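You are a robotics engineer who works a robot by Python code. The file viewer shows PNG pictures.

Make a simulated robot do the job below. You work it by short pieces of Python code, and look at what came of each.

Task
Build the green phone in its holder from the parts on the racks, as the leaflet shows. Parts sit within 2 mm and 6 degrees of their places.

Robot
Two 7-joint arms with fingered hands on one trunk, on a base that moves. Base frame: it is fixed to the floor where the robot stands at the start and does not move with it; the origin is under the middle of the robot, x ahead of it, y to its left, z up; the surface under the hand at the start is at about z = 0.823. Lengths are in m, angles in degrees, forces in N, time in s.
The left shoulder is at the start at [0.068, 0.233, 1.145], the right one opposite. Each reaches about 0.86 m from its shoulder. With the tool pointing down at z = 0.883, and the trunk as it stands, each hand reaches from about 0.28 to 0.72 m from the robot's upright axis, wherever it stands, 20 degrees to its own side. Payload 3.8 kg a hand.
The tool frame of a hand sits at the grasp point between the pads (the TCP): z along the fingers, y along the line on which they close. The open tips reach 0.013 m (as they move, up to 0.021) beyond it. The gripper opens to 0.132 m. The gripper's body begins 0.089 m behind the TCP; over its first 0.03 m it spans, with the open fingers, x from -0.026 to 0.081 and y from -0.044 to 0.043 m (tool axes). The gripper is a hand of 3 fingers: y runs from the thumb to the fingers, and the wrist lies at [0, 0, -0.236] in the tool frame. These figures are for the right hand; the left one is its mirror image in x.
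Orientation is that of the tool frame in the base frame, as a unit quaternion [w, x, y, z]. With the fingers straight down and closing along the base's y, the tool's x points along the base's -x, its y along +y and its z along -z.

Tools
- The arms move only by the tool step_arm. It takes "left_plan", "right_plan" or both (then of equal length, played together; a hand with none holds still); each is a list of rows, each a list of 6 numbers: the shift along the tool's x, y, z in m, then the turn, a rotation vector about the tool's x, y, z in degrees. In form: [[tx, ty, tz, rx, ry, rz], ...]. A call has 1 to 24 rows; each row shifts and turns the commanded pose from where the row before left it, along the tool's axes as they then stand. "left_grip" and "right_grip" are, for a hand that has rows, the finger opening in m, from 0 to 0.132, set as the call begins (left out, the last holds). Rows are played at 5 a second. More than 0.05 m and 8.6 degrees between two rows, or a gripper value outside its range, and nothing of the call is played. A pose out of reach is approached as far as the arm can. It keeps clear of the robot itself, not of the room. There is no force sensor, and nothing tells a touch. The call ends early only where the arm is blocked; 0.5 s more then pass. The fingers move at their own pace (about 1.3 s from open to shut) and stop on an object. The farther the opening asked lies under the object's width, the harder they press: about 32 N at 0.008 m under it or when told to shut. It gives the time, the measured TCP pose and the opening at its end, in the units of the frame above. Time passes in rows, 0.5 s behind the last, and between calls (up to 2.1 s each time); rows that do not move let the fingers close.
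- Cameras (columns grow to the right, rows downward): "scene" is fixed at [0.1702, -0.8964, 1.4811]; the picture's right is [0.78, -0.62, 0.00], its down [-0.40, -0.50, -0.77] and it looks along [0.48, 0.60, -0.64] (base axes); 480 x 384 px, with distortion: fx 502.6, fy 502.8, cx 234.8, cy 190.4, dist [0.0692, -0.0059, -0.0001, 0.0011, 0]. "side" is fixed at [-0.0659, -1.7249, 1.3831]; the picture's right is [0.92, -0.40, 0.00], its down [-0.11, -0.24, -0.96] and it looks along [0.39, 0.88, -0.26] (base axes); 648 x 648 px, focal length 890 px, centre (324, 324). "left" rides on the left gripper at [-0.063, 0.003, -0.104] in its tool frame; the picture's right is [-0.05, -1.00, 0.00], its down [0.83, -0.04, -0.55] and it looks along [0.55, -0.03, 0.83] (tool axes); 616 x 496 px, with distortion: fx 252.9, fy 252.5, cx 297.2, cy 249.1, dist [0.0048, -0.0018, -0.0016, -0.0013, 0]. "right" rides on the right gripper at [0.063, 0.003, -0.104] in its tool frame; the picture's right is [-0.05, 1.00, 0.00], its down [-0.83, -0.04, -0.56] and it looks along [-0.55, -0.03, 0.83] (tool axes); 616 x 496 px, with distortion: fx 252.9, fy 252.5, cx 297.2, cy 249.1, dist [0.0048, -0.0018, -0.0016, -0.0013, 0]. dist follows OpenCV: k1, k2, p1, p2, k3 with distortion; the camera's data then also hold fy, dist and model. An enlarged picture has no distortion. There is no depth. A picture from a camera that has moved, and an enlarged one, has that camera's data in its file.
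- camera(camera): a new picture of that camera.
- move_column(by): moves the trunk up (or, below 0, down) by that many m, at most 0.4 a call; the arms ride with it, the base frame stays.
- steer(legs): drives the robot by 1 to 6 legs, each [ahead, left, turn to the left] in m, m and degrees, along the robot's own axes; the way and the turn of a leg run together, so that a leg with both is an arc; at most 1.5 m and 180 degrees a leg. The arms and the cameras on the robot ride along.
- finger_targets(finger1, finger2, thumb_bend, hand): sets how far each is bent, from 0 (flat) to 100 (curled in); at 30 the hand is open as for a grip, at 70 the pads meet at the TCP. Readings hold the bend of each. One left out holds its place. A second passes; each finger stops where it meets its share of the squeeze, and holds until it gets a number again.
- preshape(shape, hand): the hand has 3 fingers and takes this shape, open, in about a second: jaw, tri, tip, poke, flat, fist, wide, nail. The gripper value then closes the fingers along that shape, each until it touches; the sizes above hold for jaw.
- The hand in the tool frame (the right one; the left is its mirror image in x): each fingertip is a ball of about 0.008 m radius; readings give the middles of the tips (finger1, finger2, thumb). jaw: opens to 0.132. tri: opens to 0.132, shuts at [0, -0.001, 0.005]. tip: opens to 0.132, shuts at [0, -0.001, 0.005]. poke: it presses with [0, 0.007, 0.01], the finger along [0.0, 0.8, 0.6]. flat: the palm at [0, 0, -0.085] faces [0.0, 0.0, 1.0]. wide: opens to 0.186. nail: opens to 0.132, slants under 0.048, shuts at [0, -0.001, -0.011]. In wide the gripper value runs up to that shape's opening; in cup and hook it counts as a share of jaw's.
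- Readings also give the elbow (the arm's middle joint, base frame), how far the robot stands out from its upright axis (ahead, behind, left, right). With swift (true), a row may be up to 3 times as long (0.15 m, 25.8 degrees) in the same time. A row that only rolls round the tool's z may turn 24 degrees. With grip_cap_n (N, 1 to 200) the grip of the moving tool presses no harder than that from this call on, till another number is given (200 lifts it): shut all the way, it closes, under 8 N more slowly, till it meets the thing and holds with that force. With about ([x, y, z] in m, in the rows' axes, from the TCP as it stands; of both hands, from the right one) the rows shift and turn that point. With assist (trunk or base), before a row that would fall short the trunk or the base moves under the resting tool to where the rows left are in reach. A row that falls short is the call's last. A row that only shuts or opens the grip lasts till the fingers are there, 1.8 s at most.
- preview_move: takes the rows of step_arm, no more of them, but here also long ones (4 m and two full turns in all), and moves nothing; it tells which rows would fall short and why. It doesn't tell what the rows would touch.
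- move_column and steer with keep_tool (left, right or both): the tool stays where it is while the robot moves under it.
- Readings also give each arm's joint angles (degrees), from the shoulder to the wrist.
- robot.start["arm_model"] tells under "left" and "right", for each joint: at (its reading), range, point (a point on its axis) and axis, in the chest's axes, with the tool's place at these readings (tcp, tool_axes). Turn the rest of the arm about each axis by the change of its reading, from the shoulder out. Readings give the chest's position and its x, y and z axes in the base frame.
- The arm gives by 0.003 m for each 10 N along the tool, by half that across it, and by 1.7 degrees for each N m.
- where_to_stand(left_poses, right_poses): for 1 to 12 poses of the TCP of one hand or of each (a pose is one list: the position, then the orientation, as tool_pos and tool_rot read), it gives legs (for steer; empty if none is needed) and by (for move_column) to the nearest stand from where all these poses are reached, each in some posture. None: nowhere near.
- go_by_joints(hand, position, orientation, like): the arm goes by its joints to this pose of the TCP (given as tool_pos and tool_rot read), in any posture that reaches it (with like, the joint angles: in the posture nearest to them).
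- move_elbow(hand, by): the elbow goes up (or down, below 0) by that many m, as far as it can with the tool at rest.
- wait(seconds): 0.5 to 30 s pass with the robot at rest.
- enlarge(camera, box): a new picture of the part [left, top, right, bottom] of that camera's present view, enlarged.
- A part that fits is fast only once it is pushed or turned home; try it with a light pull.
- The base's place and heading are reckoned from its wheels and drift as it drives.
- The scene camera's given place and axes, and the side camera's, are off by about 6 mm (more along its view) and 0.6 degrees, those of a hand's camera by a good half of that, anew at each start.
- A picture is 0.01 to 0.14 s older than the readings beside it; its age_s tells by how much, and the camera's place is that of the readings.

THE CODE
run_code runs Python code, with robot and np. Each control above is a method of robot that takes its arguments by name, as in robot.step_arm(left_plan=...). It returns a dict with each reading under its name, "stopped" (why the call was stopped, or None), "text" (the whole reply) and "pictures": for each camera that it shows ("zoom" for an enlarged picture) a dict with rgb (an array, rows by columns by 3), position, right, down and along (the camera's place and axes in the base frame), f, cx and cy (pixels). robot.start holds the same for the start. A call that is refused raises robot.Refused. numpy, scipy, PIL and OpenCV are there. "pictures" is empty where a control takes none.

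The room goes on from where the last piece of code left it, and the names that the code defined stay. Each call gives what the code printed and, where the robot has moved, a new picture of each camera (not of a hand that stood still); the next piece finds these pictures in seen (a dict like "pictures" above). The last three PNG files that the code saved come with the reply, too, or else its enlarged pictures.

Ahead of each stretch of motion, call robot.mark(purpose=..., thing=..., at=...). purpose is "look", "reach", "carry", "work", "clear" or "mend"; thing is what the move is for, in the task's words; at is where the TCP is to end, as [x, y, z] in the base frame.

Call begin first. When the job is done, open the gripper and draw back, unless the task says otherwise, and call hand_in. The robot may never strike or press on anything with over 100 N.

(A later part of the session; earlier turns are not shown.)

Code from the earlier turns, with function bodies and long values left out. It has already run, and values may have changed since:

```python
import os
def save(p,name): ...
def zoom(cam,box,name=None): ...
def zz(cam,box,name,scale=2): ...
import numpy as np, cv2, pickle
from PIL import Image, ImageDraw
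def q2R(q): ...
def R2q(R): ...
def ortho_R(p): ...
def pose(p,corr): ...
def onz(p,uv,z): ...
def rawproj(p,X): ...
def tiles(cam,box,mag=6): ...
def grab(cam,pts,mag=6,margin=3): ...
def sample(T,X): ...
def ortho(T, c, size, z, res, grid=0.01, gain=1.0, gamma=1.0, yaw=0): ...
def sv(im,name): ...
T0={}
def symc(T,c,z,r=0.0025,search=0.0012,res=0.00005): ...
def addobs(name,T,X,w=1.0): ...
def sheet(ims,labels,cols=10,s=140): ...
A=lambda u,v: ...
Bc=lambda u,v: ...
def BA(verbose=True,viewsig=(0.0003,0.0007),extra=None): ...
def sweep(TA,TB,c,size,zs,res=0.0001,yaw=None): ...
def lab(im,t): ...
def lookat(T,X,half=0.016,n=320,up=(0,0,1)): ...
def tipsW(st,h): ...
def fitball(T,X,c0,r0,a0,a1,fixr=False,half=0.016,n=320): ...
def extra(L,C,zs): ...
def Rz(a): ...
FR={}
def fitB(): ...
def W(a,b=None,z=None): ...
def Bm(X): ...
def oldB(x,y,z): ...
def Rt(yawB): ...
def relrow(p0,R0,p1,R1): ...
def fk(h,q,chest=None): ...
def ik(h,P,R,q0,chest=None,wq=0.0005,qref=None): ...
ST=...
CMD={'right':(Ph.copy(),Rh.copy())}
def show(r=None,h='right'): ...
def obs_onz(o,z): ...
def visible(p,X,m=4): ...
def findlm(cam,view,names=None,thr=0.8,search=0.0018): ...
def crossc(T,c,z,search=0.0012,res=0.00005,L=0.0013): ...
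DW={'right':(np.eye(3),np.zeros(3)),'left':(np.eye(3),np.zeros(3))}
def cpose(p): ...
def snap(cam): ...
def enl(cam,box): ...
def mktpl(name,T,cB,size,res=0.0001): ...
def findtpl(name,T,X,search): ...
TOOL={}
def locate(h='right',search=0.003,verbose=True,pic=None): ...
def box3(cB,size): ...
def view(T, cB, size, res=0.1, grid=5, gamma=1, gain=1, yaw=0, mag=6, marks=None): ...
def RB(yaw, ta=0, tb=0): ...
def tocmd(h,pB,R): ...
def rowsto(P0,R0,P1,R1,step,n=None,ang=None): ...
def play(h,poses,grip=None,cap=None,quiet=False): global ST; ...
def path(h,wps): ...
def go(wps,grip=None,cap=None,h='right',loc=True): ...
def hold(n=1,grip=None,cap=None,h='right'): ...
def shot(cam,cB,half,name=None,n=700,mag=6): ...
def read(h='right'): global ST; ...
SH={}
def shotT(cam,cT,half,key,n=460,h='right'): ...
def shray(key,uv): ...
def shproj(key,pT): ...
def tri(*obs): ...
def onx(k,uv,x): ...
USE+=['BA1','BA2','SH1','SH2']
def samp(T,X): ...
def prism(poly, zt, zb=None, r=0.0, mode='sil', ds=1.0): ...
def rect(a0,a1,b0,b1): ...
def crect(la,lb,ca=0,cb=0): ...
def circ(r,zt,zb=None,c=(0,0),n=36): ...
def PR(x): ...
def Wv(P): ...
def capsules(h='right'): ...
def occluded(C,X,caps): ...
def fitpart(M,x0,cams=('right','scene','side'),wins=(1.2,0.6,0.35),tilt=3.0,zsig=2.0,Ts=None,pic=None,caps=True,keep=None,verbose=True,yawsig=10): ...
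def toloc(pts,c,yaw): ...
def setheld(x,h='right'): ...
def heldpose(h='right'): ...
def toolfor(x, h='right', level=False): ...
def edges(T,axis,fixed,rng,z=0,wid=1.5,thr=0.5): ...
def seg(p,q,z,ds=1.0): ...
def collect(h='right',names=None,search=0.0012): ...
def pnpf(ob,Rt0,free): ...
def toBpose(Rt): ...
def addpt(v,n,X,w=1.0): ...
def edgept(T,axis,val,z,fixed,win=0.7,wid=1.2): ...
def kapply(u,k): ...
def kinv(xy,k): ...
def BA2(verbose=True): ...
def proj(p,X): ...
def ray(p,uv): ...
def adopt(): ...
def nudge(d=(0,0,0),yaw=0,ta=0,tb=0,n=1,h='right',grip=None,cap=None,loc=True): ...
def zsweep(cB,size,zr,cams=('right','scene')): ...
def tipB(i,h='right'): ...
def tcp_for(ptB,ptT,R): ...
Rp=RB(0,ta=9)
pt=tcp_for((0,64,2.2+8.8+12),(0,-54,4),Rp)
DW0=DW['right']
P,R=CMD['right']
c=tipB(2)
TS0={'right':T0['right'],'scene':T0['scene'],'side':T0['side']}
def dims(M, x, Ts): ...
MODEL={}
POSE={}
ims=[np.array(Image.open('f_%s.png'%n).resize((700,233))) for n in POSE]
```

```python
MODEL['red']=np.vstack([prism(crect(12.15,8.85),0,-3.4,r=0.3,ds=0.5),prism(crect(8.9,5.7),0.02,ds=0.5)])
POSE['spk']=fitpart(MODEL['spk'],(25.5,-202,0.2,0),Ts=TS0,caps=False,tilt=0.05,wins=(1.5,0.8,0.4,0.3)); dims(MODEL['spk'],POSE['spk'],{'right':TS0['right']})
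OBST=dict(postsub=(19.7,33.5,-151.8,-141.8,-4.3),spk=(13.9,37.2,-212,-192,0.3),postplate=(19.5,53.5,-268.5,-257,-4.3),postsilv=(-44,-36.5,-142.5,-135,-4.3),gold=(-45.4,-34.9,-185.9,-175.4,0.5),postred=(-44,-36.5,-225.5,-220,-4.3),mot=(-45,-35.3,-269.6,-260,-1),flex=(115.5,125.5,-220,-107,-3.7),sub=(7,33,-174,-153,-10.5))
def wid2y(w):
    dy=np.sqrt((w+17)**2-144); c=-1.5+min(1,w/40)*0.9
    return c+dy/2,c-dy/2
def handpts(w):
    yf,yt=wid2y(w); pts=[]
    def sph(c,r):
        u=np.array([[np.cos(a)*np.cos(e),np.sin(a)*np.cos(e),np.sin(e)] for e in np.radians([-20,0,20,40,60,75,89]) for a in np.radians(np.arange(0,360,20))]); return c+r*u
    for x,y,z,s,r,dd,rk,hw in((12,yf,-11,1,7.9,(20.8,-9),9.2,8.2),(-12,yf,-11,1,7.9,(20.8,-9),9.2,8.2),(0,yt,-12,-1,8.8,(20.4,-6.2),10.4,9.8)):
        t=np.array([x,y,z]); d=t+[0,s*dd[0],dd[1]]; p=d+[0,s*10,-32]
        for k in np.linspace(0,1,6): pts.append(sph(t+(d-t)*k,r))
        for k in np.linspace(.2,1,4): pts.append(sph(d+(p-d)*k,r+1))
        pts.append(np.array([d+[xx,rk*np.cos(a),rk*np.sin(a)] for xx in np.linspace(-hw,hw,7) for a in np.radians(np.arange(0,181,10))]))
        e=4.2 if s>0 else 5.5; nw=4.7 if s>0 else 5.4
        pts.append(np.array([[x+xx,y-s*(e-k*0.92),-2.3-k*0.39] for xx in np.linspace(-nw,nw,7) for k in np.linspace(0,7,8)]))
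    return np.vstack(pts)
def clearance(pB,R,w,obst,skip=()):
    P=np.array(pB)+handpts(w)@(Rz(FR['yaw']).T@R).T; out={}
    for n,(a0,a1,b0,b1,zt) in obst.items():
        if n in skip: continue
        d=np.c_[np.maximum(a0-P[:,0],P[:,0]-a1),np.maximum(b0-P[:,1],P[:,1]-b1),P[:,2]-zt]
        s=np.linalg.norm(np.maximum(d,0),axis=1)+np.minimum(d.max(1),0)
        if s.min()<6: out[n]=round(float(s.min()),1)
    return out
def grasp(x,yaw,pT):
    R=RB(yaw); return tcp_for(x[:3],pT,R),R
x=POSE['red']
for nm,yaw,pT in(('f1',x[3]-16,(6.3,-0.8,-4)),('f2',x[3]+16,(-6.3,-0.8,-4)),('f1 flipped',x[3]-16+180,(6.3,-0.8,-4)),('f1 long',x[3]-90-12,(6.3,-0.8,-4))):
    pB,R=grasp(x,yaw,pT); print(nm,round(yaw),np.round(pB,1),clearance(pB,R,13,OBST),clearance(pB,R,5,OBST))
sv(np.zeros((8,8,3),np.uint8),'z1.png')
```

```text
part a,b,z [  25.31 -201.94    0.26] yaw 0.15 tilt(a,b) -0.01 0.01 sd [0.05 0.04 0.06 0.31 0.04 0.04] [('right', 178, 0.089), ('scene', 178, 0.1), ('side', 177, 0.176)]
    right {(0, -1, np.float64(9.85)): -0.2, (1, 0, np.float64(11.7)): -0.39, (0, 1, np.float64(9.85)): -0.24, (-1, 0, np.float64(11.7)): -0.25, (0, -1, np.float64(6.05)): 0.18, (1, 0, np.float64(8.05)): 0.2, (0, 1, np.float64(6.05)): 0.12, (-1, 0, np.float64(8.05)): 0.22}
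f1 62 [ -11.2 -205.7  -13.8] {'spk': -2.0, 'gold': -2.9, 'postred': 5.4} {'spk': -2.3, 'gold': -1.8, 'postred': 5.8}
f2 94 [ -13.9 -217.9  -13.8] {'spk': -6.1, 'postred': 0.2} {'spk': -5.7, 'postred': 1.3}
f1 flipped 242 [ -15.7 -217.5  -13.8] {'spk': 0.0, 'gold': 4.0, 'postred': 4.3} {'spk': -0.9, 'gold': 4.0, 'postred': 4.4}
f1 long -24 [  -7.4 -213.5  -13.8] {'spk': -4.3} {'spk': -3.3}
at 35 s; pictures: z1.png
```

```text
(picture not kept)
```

```python
MODEL['spk']=np.vstack([prism(crect(23.1,19.4),0,-4.4,r=0.8,ds=0.7),prism(crect(16.4,12.3),0.02,ds=0.7)])
O2=dict(OBST); O2['gold']=(-43.5,-36.9,-184,-177.3,-4.3)
for f in(1,-1):
    for k in range(4):
        for pre in(5,16,26):
            yaw=x[3]+90*k-90-f*pre; pB,R=grasp(x,yaw,(6.3*f,-0.8,-4)); w=(8.85 if k%2 else 12.15)-3.5
            print('f1' if f>0 else 'f2','short' if k%2 else 'long',round(yaw),clearance(pB,R,w+6,OBST),clearance(pB,R,w,OBST),'| no gold',clearance(pB,R,w+6,O2))
sv(np.zeros((8,8,3),np.uint8),'z1.png')
```

```text
f1 long -17 {'spk': -3.0} {'spk': -2.8} | no gold {'spk': -3.0}
f1 long -28 {'spk': -4.6} {'spk': -3.8} | no gold {'spk': -4.6}
f1 long -38 {'spk': -5.3} {'spk': -4.5, 'postred': 6.0} | no gold {'spk': -5.3}
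f1 short 73 {'spk': -6.1, 'gold': -3.5, 'postred': 2.3} {'spk': -6.3, 'gold': -2.9, 'postred': 3.3} | no gold {'spk': -6.1, 'gold': 1.1, 'postred': 2.3}
f1 short 62 {'spk': -2.4, 'gold': -2.9, 'postred': 5.3} {'spk': -2.5, 'gold': -1.9, 'postred': 5.8} | no gold {'spk': -2.4, 'gold': 1.5, 'postred': 5.3}
f1 short 52 {'spk': 1.6, 'gold': -1.9} {'spk': 0.6, 'gold': -0.2} | no gold {'spk': 1.6, 'gold': 2.2}
f1 long 163 {'postred': -2.5} {'postred': -2.0} | no gold {'postred': -2.5}
f1 long 152 {'postred': -2.7} {'postred': -1.8} | no gold {'postred': -2.7}
f1 long 142 {'spk': 5.8, 'postred': -1.7} {'spk': 5.8, 'postred': -0.5} | no gold {'spk': 5.8, 'postred': -1.7}
f1 short 253 {'spk': -3.3, 'postred': 1.3} {'spk': -3.3, 'postred': 0.6} | no gold {'spk': -3.3, 'postred': 1.3}
f1 short 242 {'spk': -0.2, 'gold': 3.9, 'postred': 4.0} {'spk': -0.8, 'gold': 4.0, 'postred': 4.4} | no gold {'spk': -0.2, 'postred': 4.0}
f1 short 232 {'spk': 3.3, 'gold': -2.1} {'spk': 2.9, 'gold': -1.3} | no gold {'spk': 3.3, 'gold': 0.7}
f2 long -7 {'gold': -1.1, 'mot': 6.0} {'gold': -1.4} | no gold {'gold': 2.4, 'mot': 6.0}
f2 long 4 {'gold': -3.3} {'gold': -3.5} | no gold {'gold': 0.3}
f2 long 14 {'gold': -3.5} {'gold': -2.9} | no gold {'gold': 1.1}
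f2 short 83 {'spk': -0.2, 'postred': -1.7} {'spk': -0.2, 'postred': -0.5} | no gold {'spk': -0.2, 'postred': -1.7}
f2 short 94 {'spk': -6.1, 'postred': 1.1} {'spk': -5.7, 'postred': 1.3} | no gold {'spk': -6.1, 'postred': 1.1}
f2 short 104 {'spk': -6.1, 'postred': 1.5} {'spk': -5.6, 'postred': 1.3} | no gold {'spk': -6.1, 'postred': 1.5}
f2 long 173 {'sub': 5.2} {} | no gold {'sub': 5.2}
f2 long 184 {} {'spk': 4.6} | no gold {}
f2 long 194 {'spk': 3.2} {'spk': 1.5} | no gold {'spk': 3.2}
f2 short 263 {'spk': -3.8, 'gold': 5.3} {'spk': -3.3, 'gold': 5.3} | no gold {'spk': -3.8}
f2 short 274 {'spk': -3.3, 'postred': 3.0} {'spk': -3.1, 'postred': 3.0} | no gold {'spk': -3.3, 'postred': 3.0}
f2 short 284 {'spk': -3.3, 'postred': -1.1} {'spk': -3.1, 'postred': -1.7} | no gold {'spk': -3.3, 'postred': -1.1}
at 35 s; pictures: z1.png
```

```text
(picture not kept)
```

```python
x=POSE['silv']; gyaw=x[3]-13; pB,Rg=grasp(x,gyaw,(6.3,-0.65,-4.2)); print(np.round(pB,2),clearance(pB,Rg,16,OBST))
robot.mark(purpose='clear',thing='main board',at=[float(v) for v in W(0,117,45)])
play('right',path('right',[((0,117,45),Rp,13)]),quiet=True)
robot.mark(purpose='reach',thing='silver camera',at=[float(v) for v in W(pB)])
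mktpl('PL1',T0['right'],(84.5,-170,-12.45),(0.02,0.008)); mktpl('PL2',T0['right'],(86.5,-151,-12.45),(0.02,0.008))
go([((8,90,52),RB(3,ta=7),30),(pB+[-8,30,48],RB(gyaw-3),42),(pB+[-1,4,28],Rg,20),(pB+[0,0,14],Rg,8),(pB+[0,0,10],Rg,2)],grip=0.016)
x=fitpart(MODEL['silv'],x,tilt=0.05,pic='z1.png')
c=Bm(TOOL['right'][0])
sv(np.hstack([shot('side',c+[0,0,0],25),shot('scene',c+[0,0,0],25)]),'z2.png')
zz('right',[240,170,370,280],'z3.png')
```

```text
[ 102.55 -241.68  -13.67] {'flex': 4.4}
t 39.0 stop None B [ 101.77 -241.39   -2.35] cmd [ 101.58 -242.11   -3.05] roterr [-0.12  0.12  0.04] w 0.0149 bend [71.0, 71.0, 55.0] tips [[0.0111, 0.0166, -0.0114], [-0.0124, 0.0157, -0.0105], [0.0, -0.0165, -0.0121]] q [88.9, 68.2, -79.6, 36.5, -76.9, 79.9, 46.8] chest [0.0223, -0.0012, 1.128]
true TCP B [ 102.55 -241.68   -3.67] yaw 36.51 tilt(b,a) 0.00 -0.00 | true-cmd [ 0.97  0.43 -0.62] | sd [1.5 1.5 1.5] 
part a,b,z [  98.4  -244.9   -10.07] yaw 49.27 tilt(a,b) -0.01 0.01 sd [0.04 0.04 0.07 0.39 0.03 0.03] [('right', 151, 0.067), ('scene', 152, 0.419), ('side', 155, 0.177)]
at 39 s; pictures: scene, right, side, z1.png, z2.png, z3.png
```

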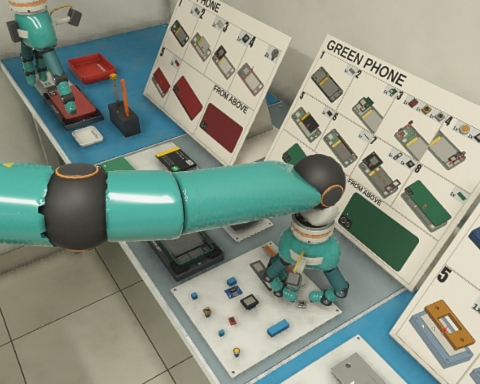

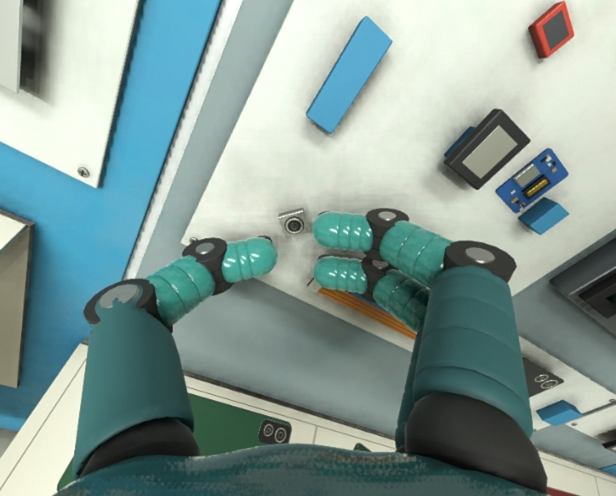

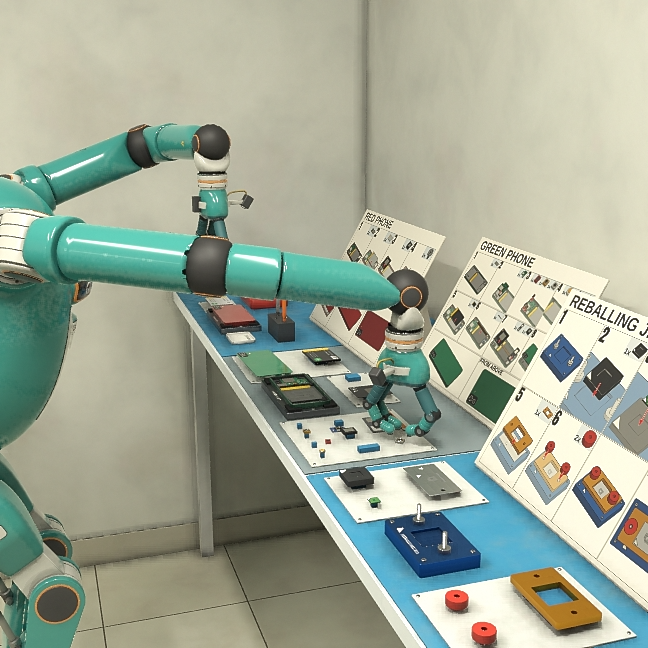

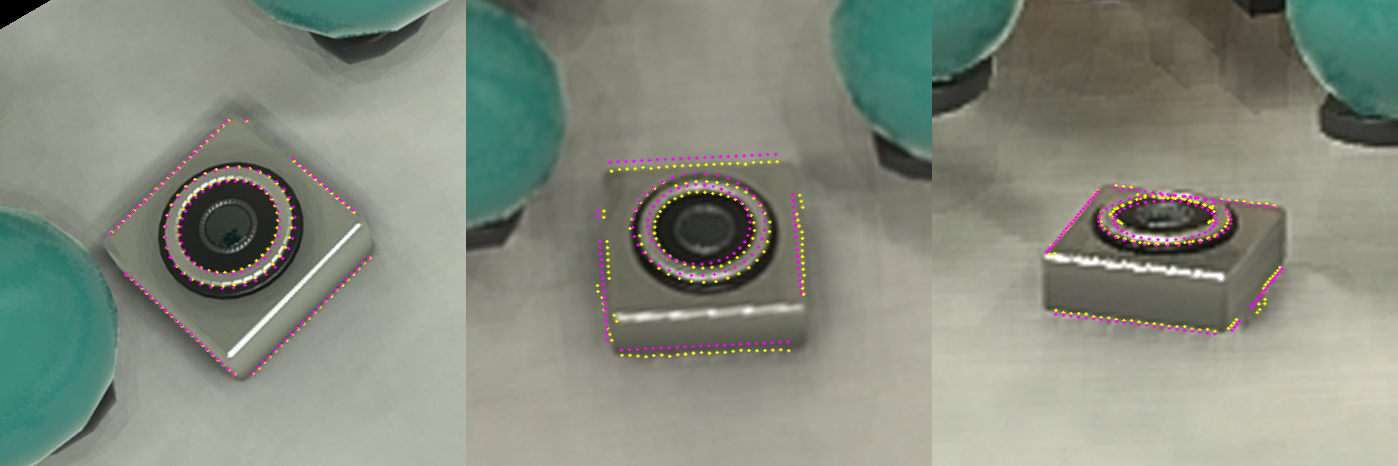

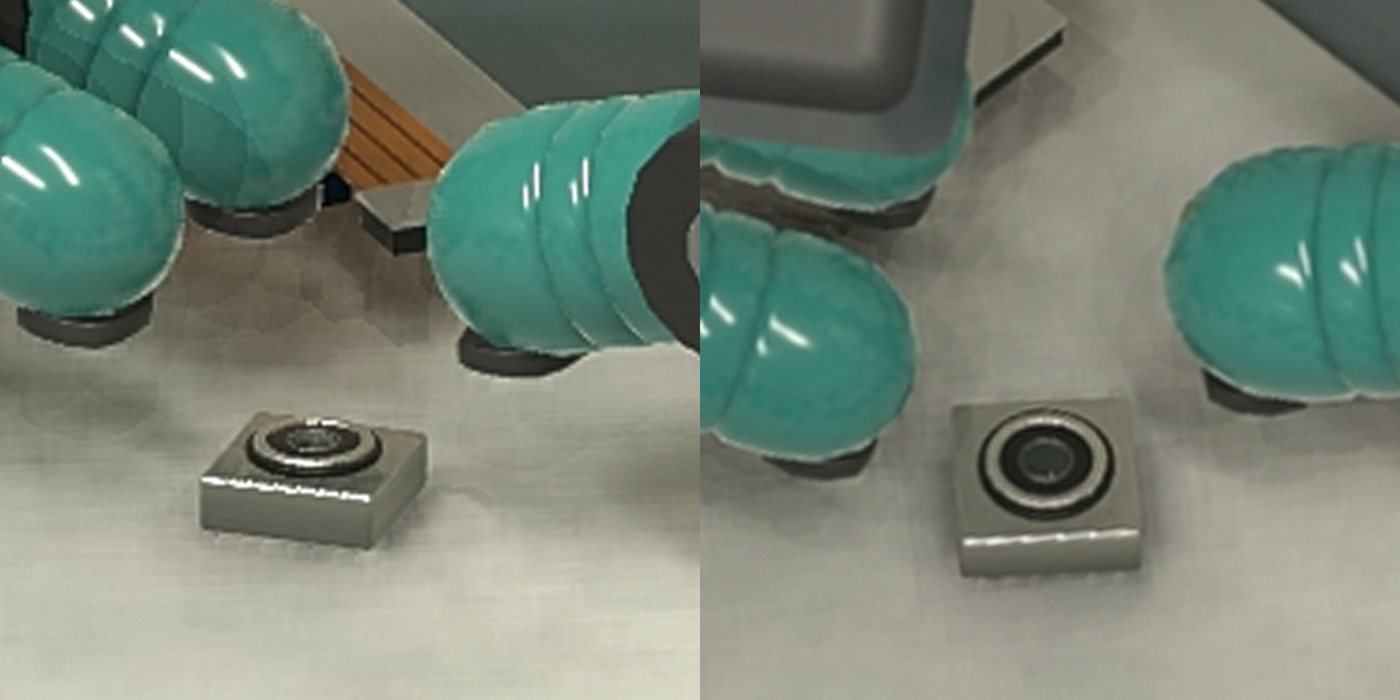

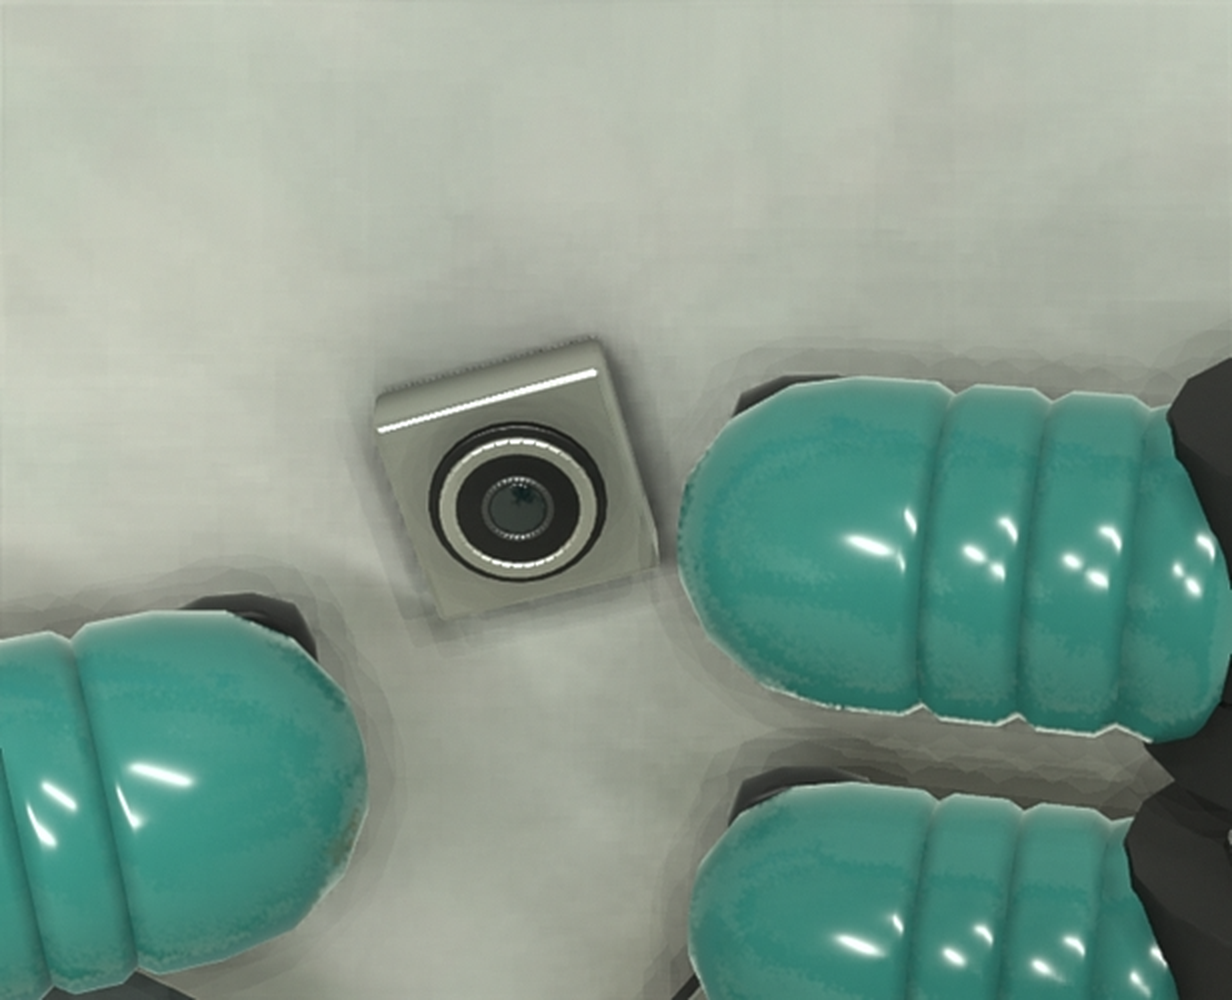

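```python
mktpl('SPK',T0['right'],POSE['spk'][:3],(0.0205,0.0165)); mktpl('RED',T0['right'],POSE['red'][:3],(0.0085,0.0115))
mktpl('MOT',T0['right'],POSE['mot'][:3],(0.008,0.008)); mktpl('GLD',T0['right'],POSE['gold'][:3]+[0,0,0.9],(0.008,0.008)); mktpl('SLV',T0['right'],POSE['silv'][:3]+[0,0,0.9],(0.0095,0.0095))
print(sweep(T0['right'],T0['scene'],W(19.3,-170,0)[:2],(0.009,0.008),FR['O'][2]+np.arange(-13,-8,0.05)/1000),sweep(T0['right'],T0['scene'],W(120.5,-213,0)[:2],(0.011,0.008),FR['O'][2]+np.arange(-6,-2,0.05)/1000),sweep(T0['right'],T0['scene'],W(84.5,-160,0)[:2],(0.016,0.05),FR['O'][2]+np.arange(-14,-11,0.05)/1000),FR['O'][2])
USE+=['SPK','RED','MOT','GLD','SLV','PL1','PL2']
locate(pic='z3.png')
x=fitpart(MODEL['silv'],POSE['silv'],tilt=0.05)
rows=[]
for nm,cT in(('F',(12,14,-6)),('T',(0,-14,-6))):
    rows.append(np.hstack([shotT(cam,cT,11,nm+cam) for cam in('side','scene','right')]))
sv(np.vstack(rows),'z1.png')
```

```text
(0.83045, 0.52) (0.8352, 0.91) (0.8268, 0.97) 0.8391468415890623
true TCP B [ 101.9  -242.92   -2.86] yaw 36.31 tilt(b,a) 0.11 0.04 | true-cmd [ 0.33 -0.81  0.19] | sd [0.11 0.08 0.21] SPK:0.2 SLV:0.2
part a,b,z [  97.89 -245.97   -9.47] yaw 49.16 tilt(a,b) -0.01 0.01 sd [0.04 0.04 0.06 0.42 0.04 0.04] [('right', 155, 0.058), ('scene', 155, 0.072), ('side', 155, 0.112)]
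at 39 s; pictures: z3.png, z1.png
```

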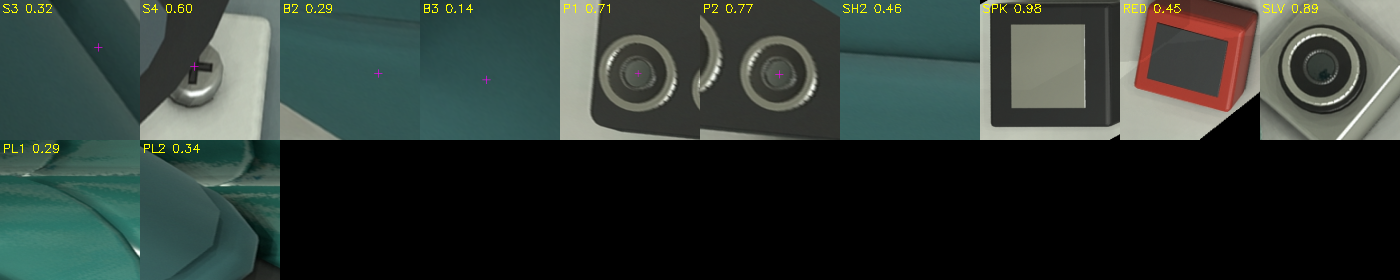

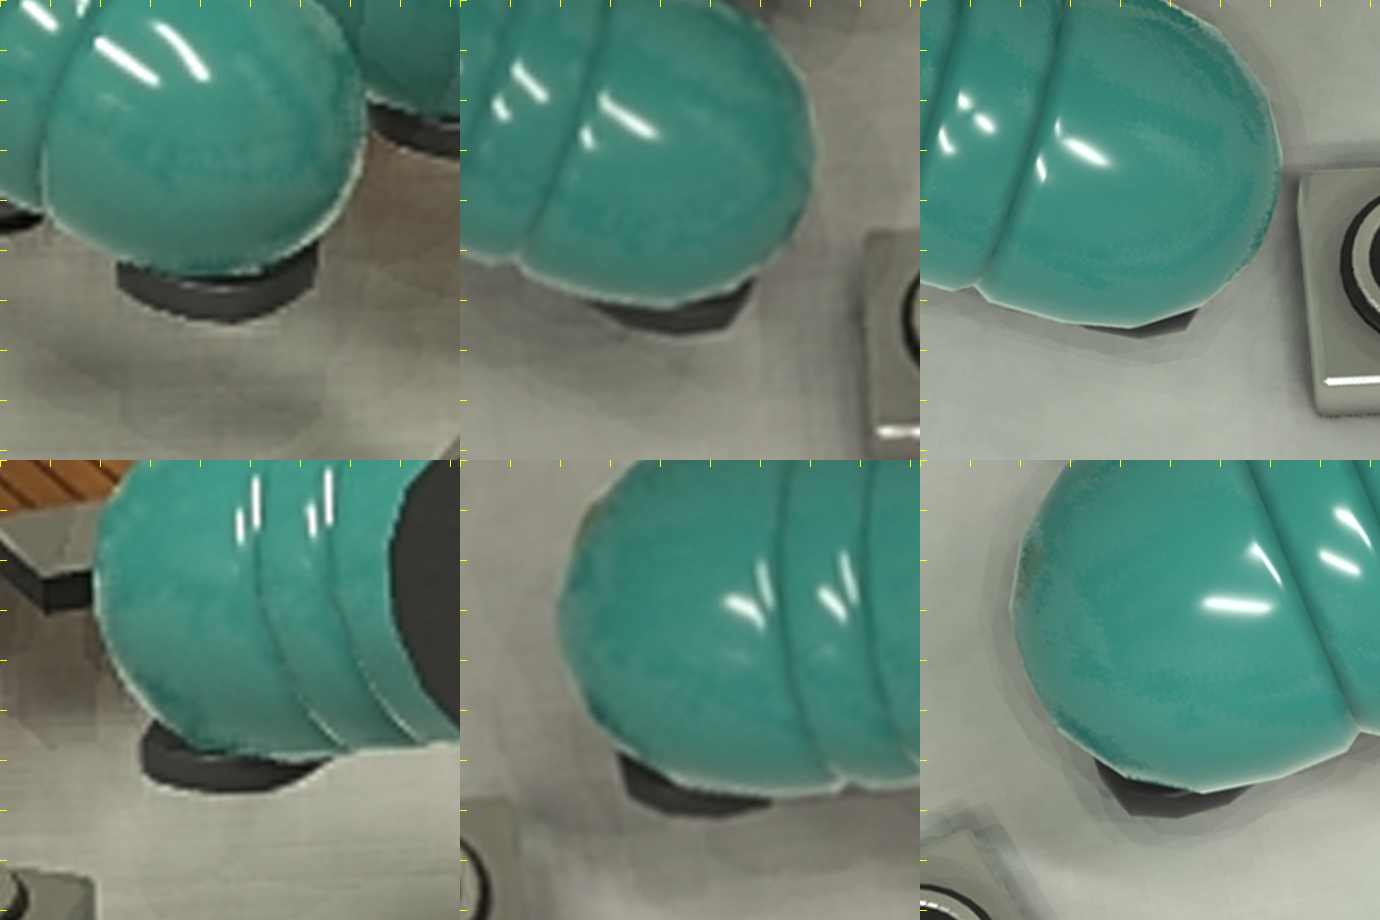

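```python
USE.remove('RED')
def nailpts(c,s,sl,L0,L1,D0,D1,hw,rc):
    # c ball centre (tool mm), s=+1 finger/-1 thumb, slant deg; returns outlines of inner and outer face
    al=np.array([0,-s*np.sin(np.radians(sl)),np.cos(np.radians(sl))]); do=np.array([0,s*np.cos(np.radians(sl)),np.sin(np.radians(sl))])
    o=[]
    for cx,cl,a0 in((hw-rc,L1-rc,0),(-hw+rc,L1-rc,90),(-hw+rc,L0+rc,180),(hw-rc,L0+rc,270)):
        for a in np.radians(np.linspace(a0,a0+90,5)): o.append((cx+rc*np.cos(a),cl+rc*np.sin(a)))
    o=np.array(o); return [np.array(c)+o[:,:1]*[1,0,0]+o[:,1:]*al+D*do for D in(D0,D1)]
def ballfit(keys,c0,r,arcs):
    pass
par={'F':((11.9,16.1,-11.2),1,67,-0.3,7.3,6.0,7.1,4.7,2.6,7.7),'T':((0.1,-16.6,-12.1),-1,73,0,8.2,6.7,7.9,5.3,3.0,8.6)}
def overlay():
    rows=[]
    for nm,cT in(('F',(12,14,-6)),('T',(0,-14,-6))):
        row=[]
        for cam in('side','scene','right'):
            im=shotT(cam,cT,11,nm+cam); p=par[nm]
            for o,col in zip(nailpts(*p[:9]),((255,255,0),(255,0,255))):
                cv2.polylines(im,[np.array([shproj(nm+cam,q) for q in o]).round().astype(np.int32)],True,col,1)
            c=shproj(nm+cam,p[0]); t,(X0,rv,dn,half,n),P,R=SH[nm+cam]; k=np.linalg.norm(X0-t)/np.linalg.norm(P+R@(np.array(p[0])/1000)-t)
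            cv2.circle(im,(int(c[0]),int(c[1])),int(p[9]/22*460*k),(0,0,255),1); row.append(im)
        rows.append(np.hstack(row))
    sv(np.vstack(rows),'z1.png')
overlay()
```

```text
at 39 s; pictures: z1.png
```

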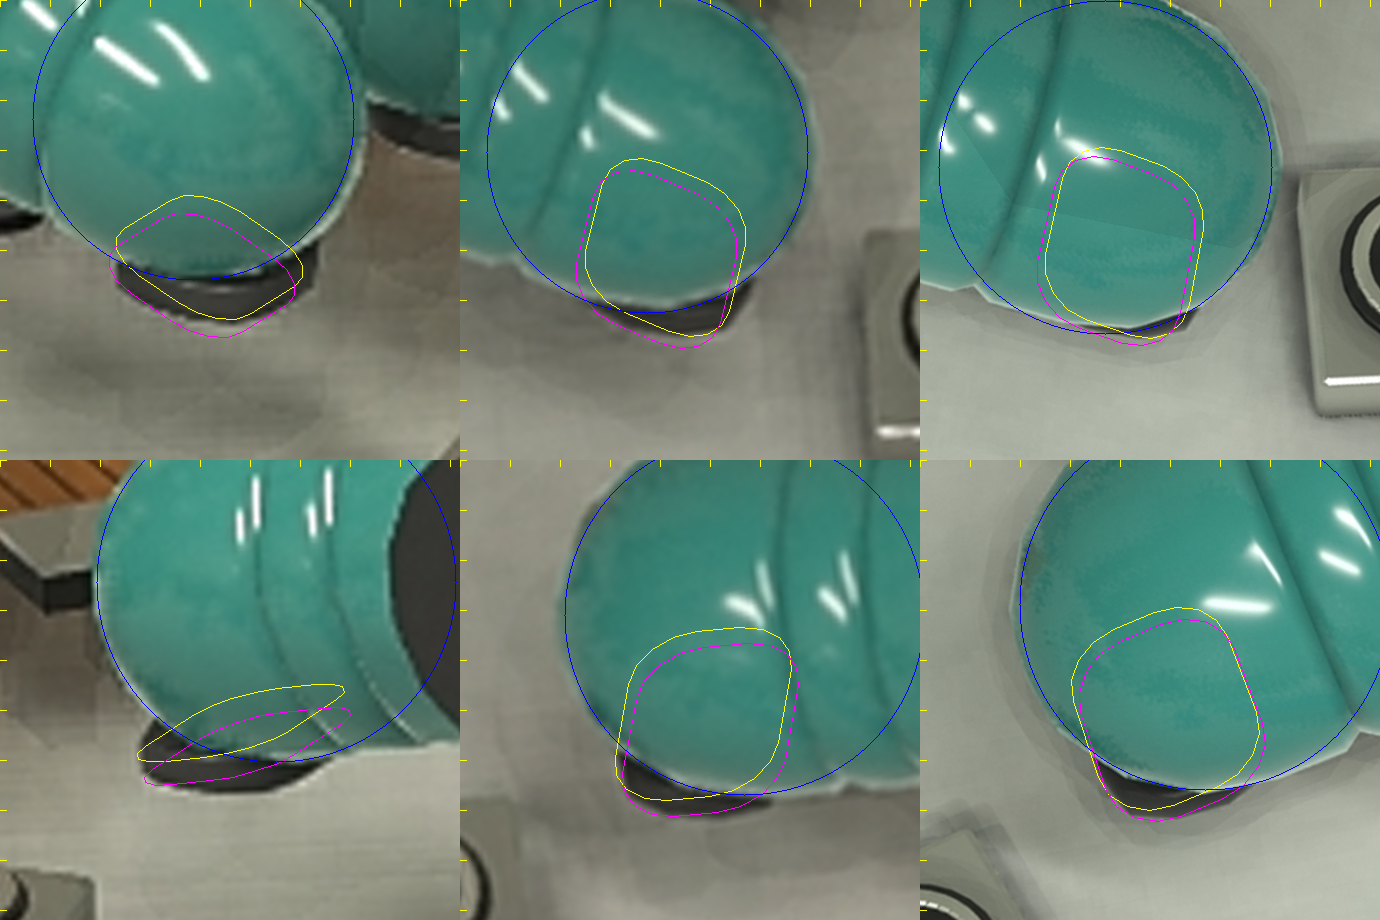

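```python
def intool(x,h='right'):
    P,R=TOOL[h]; return np.round(R.T@(Wv(x[:3])-P)*1000,2)
x=POSE['silv']; x[3]=49.25; gyaw=x[3]-17; pB,Rg=grasp(x,gyaw,(6.2,-0.2,-5.0)); print(pB,clearance(pB,Rg,15,OBST))
go([(pB+[0,0,3],Rg,3),(pB,Rg,1)])
print(intool(x))
c=Bm(TOOL['right'][0])
sv(np.hstack([shot('side',x[:3],20),shot('scene',x[:3],20)]),'z2.png')
zz('right',[240,170,370,280],'z3.png')
```

```text
[ 103.01137466 -242.47166244  -14.46781668] {'flex': 3.0}
t 40.5 stop None B [ 101.05 -242.17  -13.25] cmd [ 102.69 -241.66  -14.66] roterr [-0.1   0.22 -0.02] w 0.0149 bend [71.0, 71.0, 55.0] tips [[0.0111, 0.0166, -0.0114], [-0.0124, 0.0157, -0.0105], [0.0, -0.0165, -0.0121]] q [87.9, 67.1, -79.5, 35.4, -76.6, 78.8, 50.2] chest [0.0223, -0.0012, 1.128]
true TCP B [ 102.39 -242.05  -15.09] yaw 32.46 tilt(b,a) 0.21 0.16 | true-cmd [-0.29 -0.39 -0.44] | sd [0.06 0.06 0.14] B2:0.4 SPK:0.4 SLV:0.4
[ 5.92 -0.84 -5.62]
at 41 s; pictures: scene, right, side, z2.png, z3.png
```

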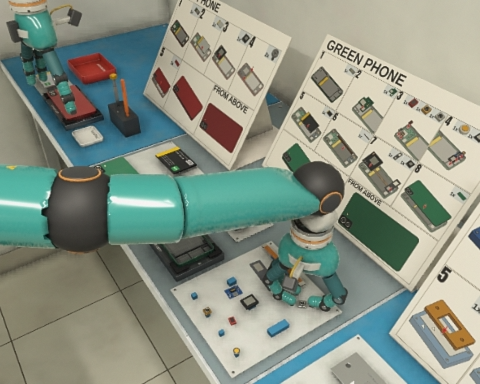

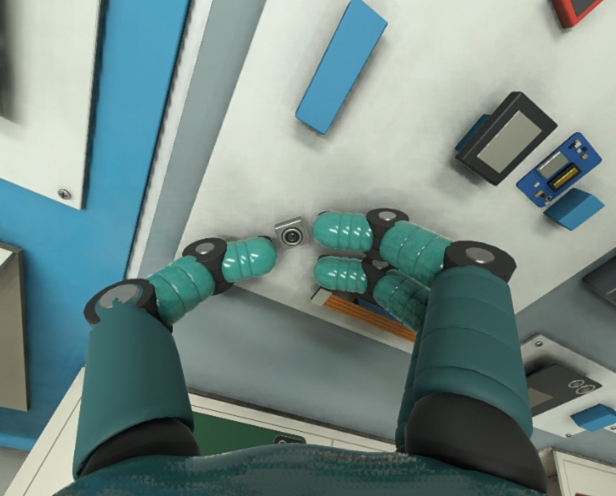

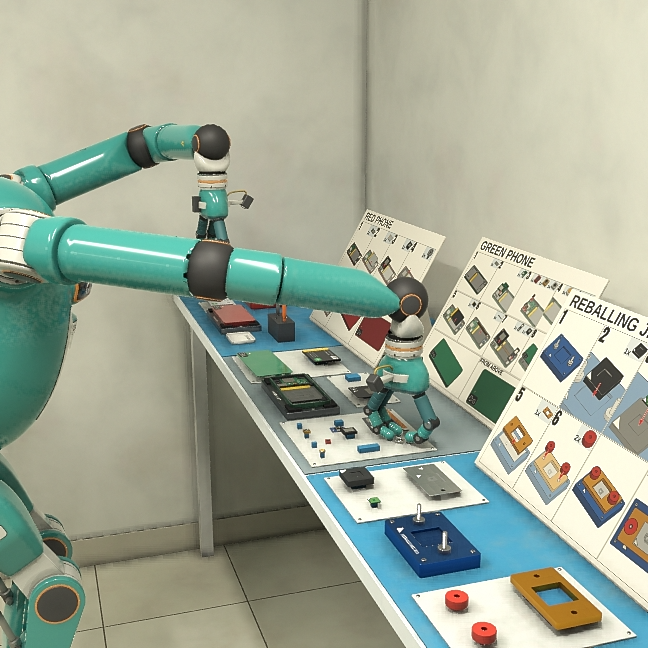

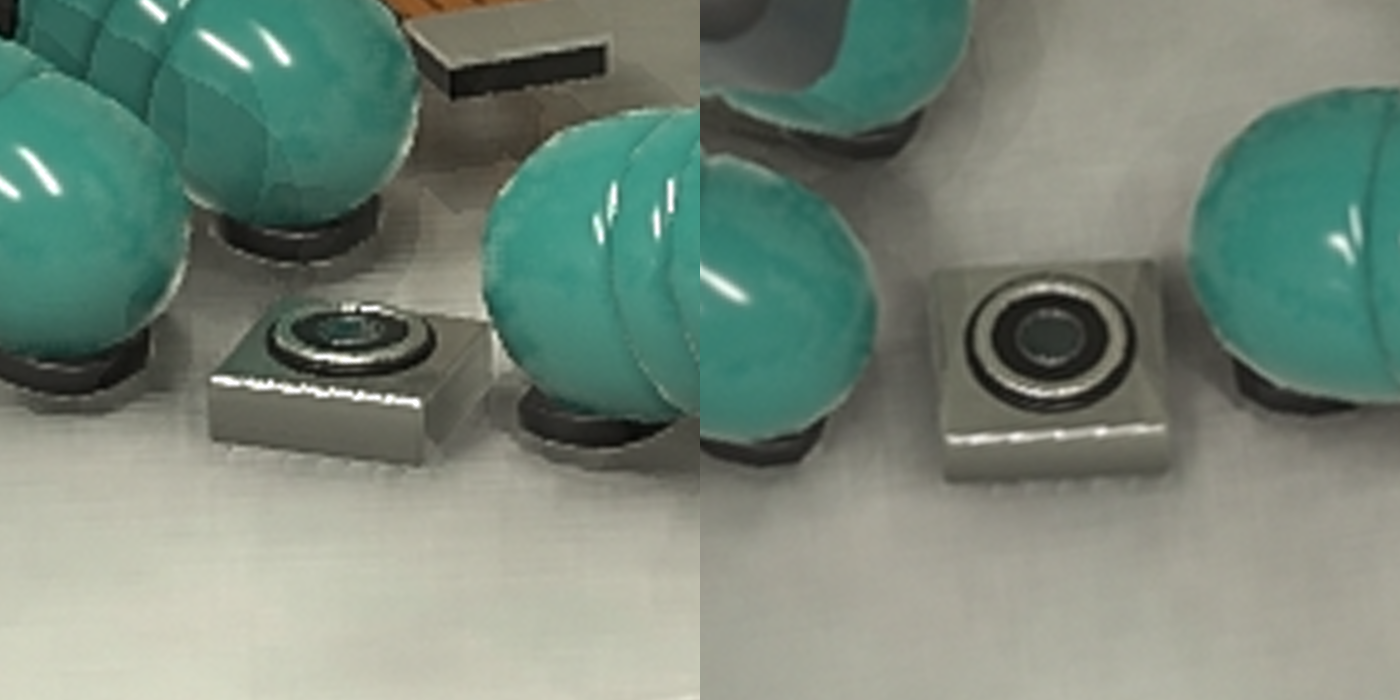

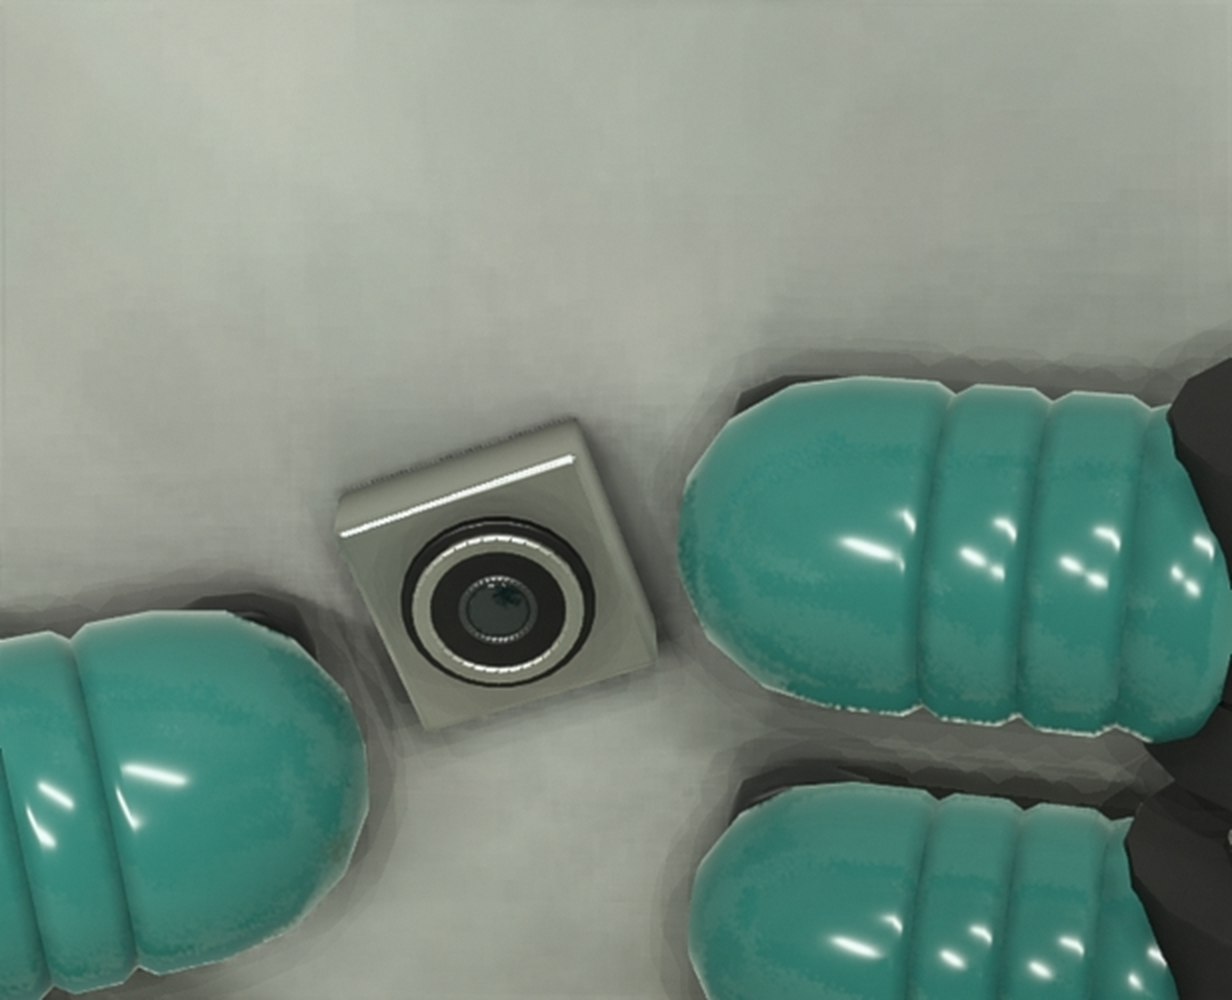

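```python
USE.remove('SLV'); USE.append('SLV')
hold(1,grip=0.0,cap=4)
USE.remove('SLV'); locate()
x=fitpart(MODEL['silv'],x,tilt=5,pic='z1.png'); print(intool(x))
sv(np.hstack([shot('side',x[:3],20),shot('scene',x[:3],20)]),'z2.png')
zz('right',[240,170,370,280],'z3.png')
```

```text
t 41.6 stop None B [ 101.05 -242.17  -12.95] cmd [ 102.69 -241.66  -14.66] roterr [-0.1   0.22 -0.02] w 0.0035 bend [73.0, 75.0, 58.0] tips [[0.0128, 0.0105, -0.0104], [-0.0119, 0.0058, -0.0102], [-0.0001, -0.0127, -0.011]] q [87.9, 67.1, -79.6, 35.4, -76.6, 78.8, 50.2] chest [0.0222, -0.0012, 1.128]
true TCP B [ 102.48 -242.03  -15.01] yaw 32.49 tilt(b,a) 0.27 0.16 | true-cmd [-0.21 -0.38 -0.35] | sd [0.16 0.46 0.72] B2:0.6 SH2:0.5 SPK:0.1
part a,b,z [  97.13 -245.36   -9.59] yaw 45.16 tilt(a,b) -1.87 1.28 sd [0.05 0.04 0.07 0.89 0.62 0.66] [('right', 111, 0.047), ('scene', 120, 0.059), ('side', 133, 0.166)]
[ 6.31  0.09 -5.4 ]
at 42 s; pictures: scene, right, side, z1.png, z2.png, z3.png
```

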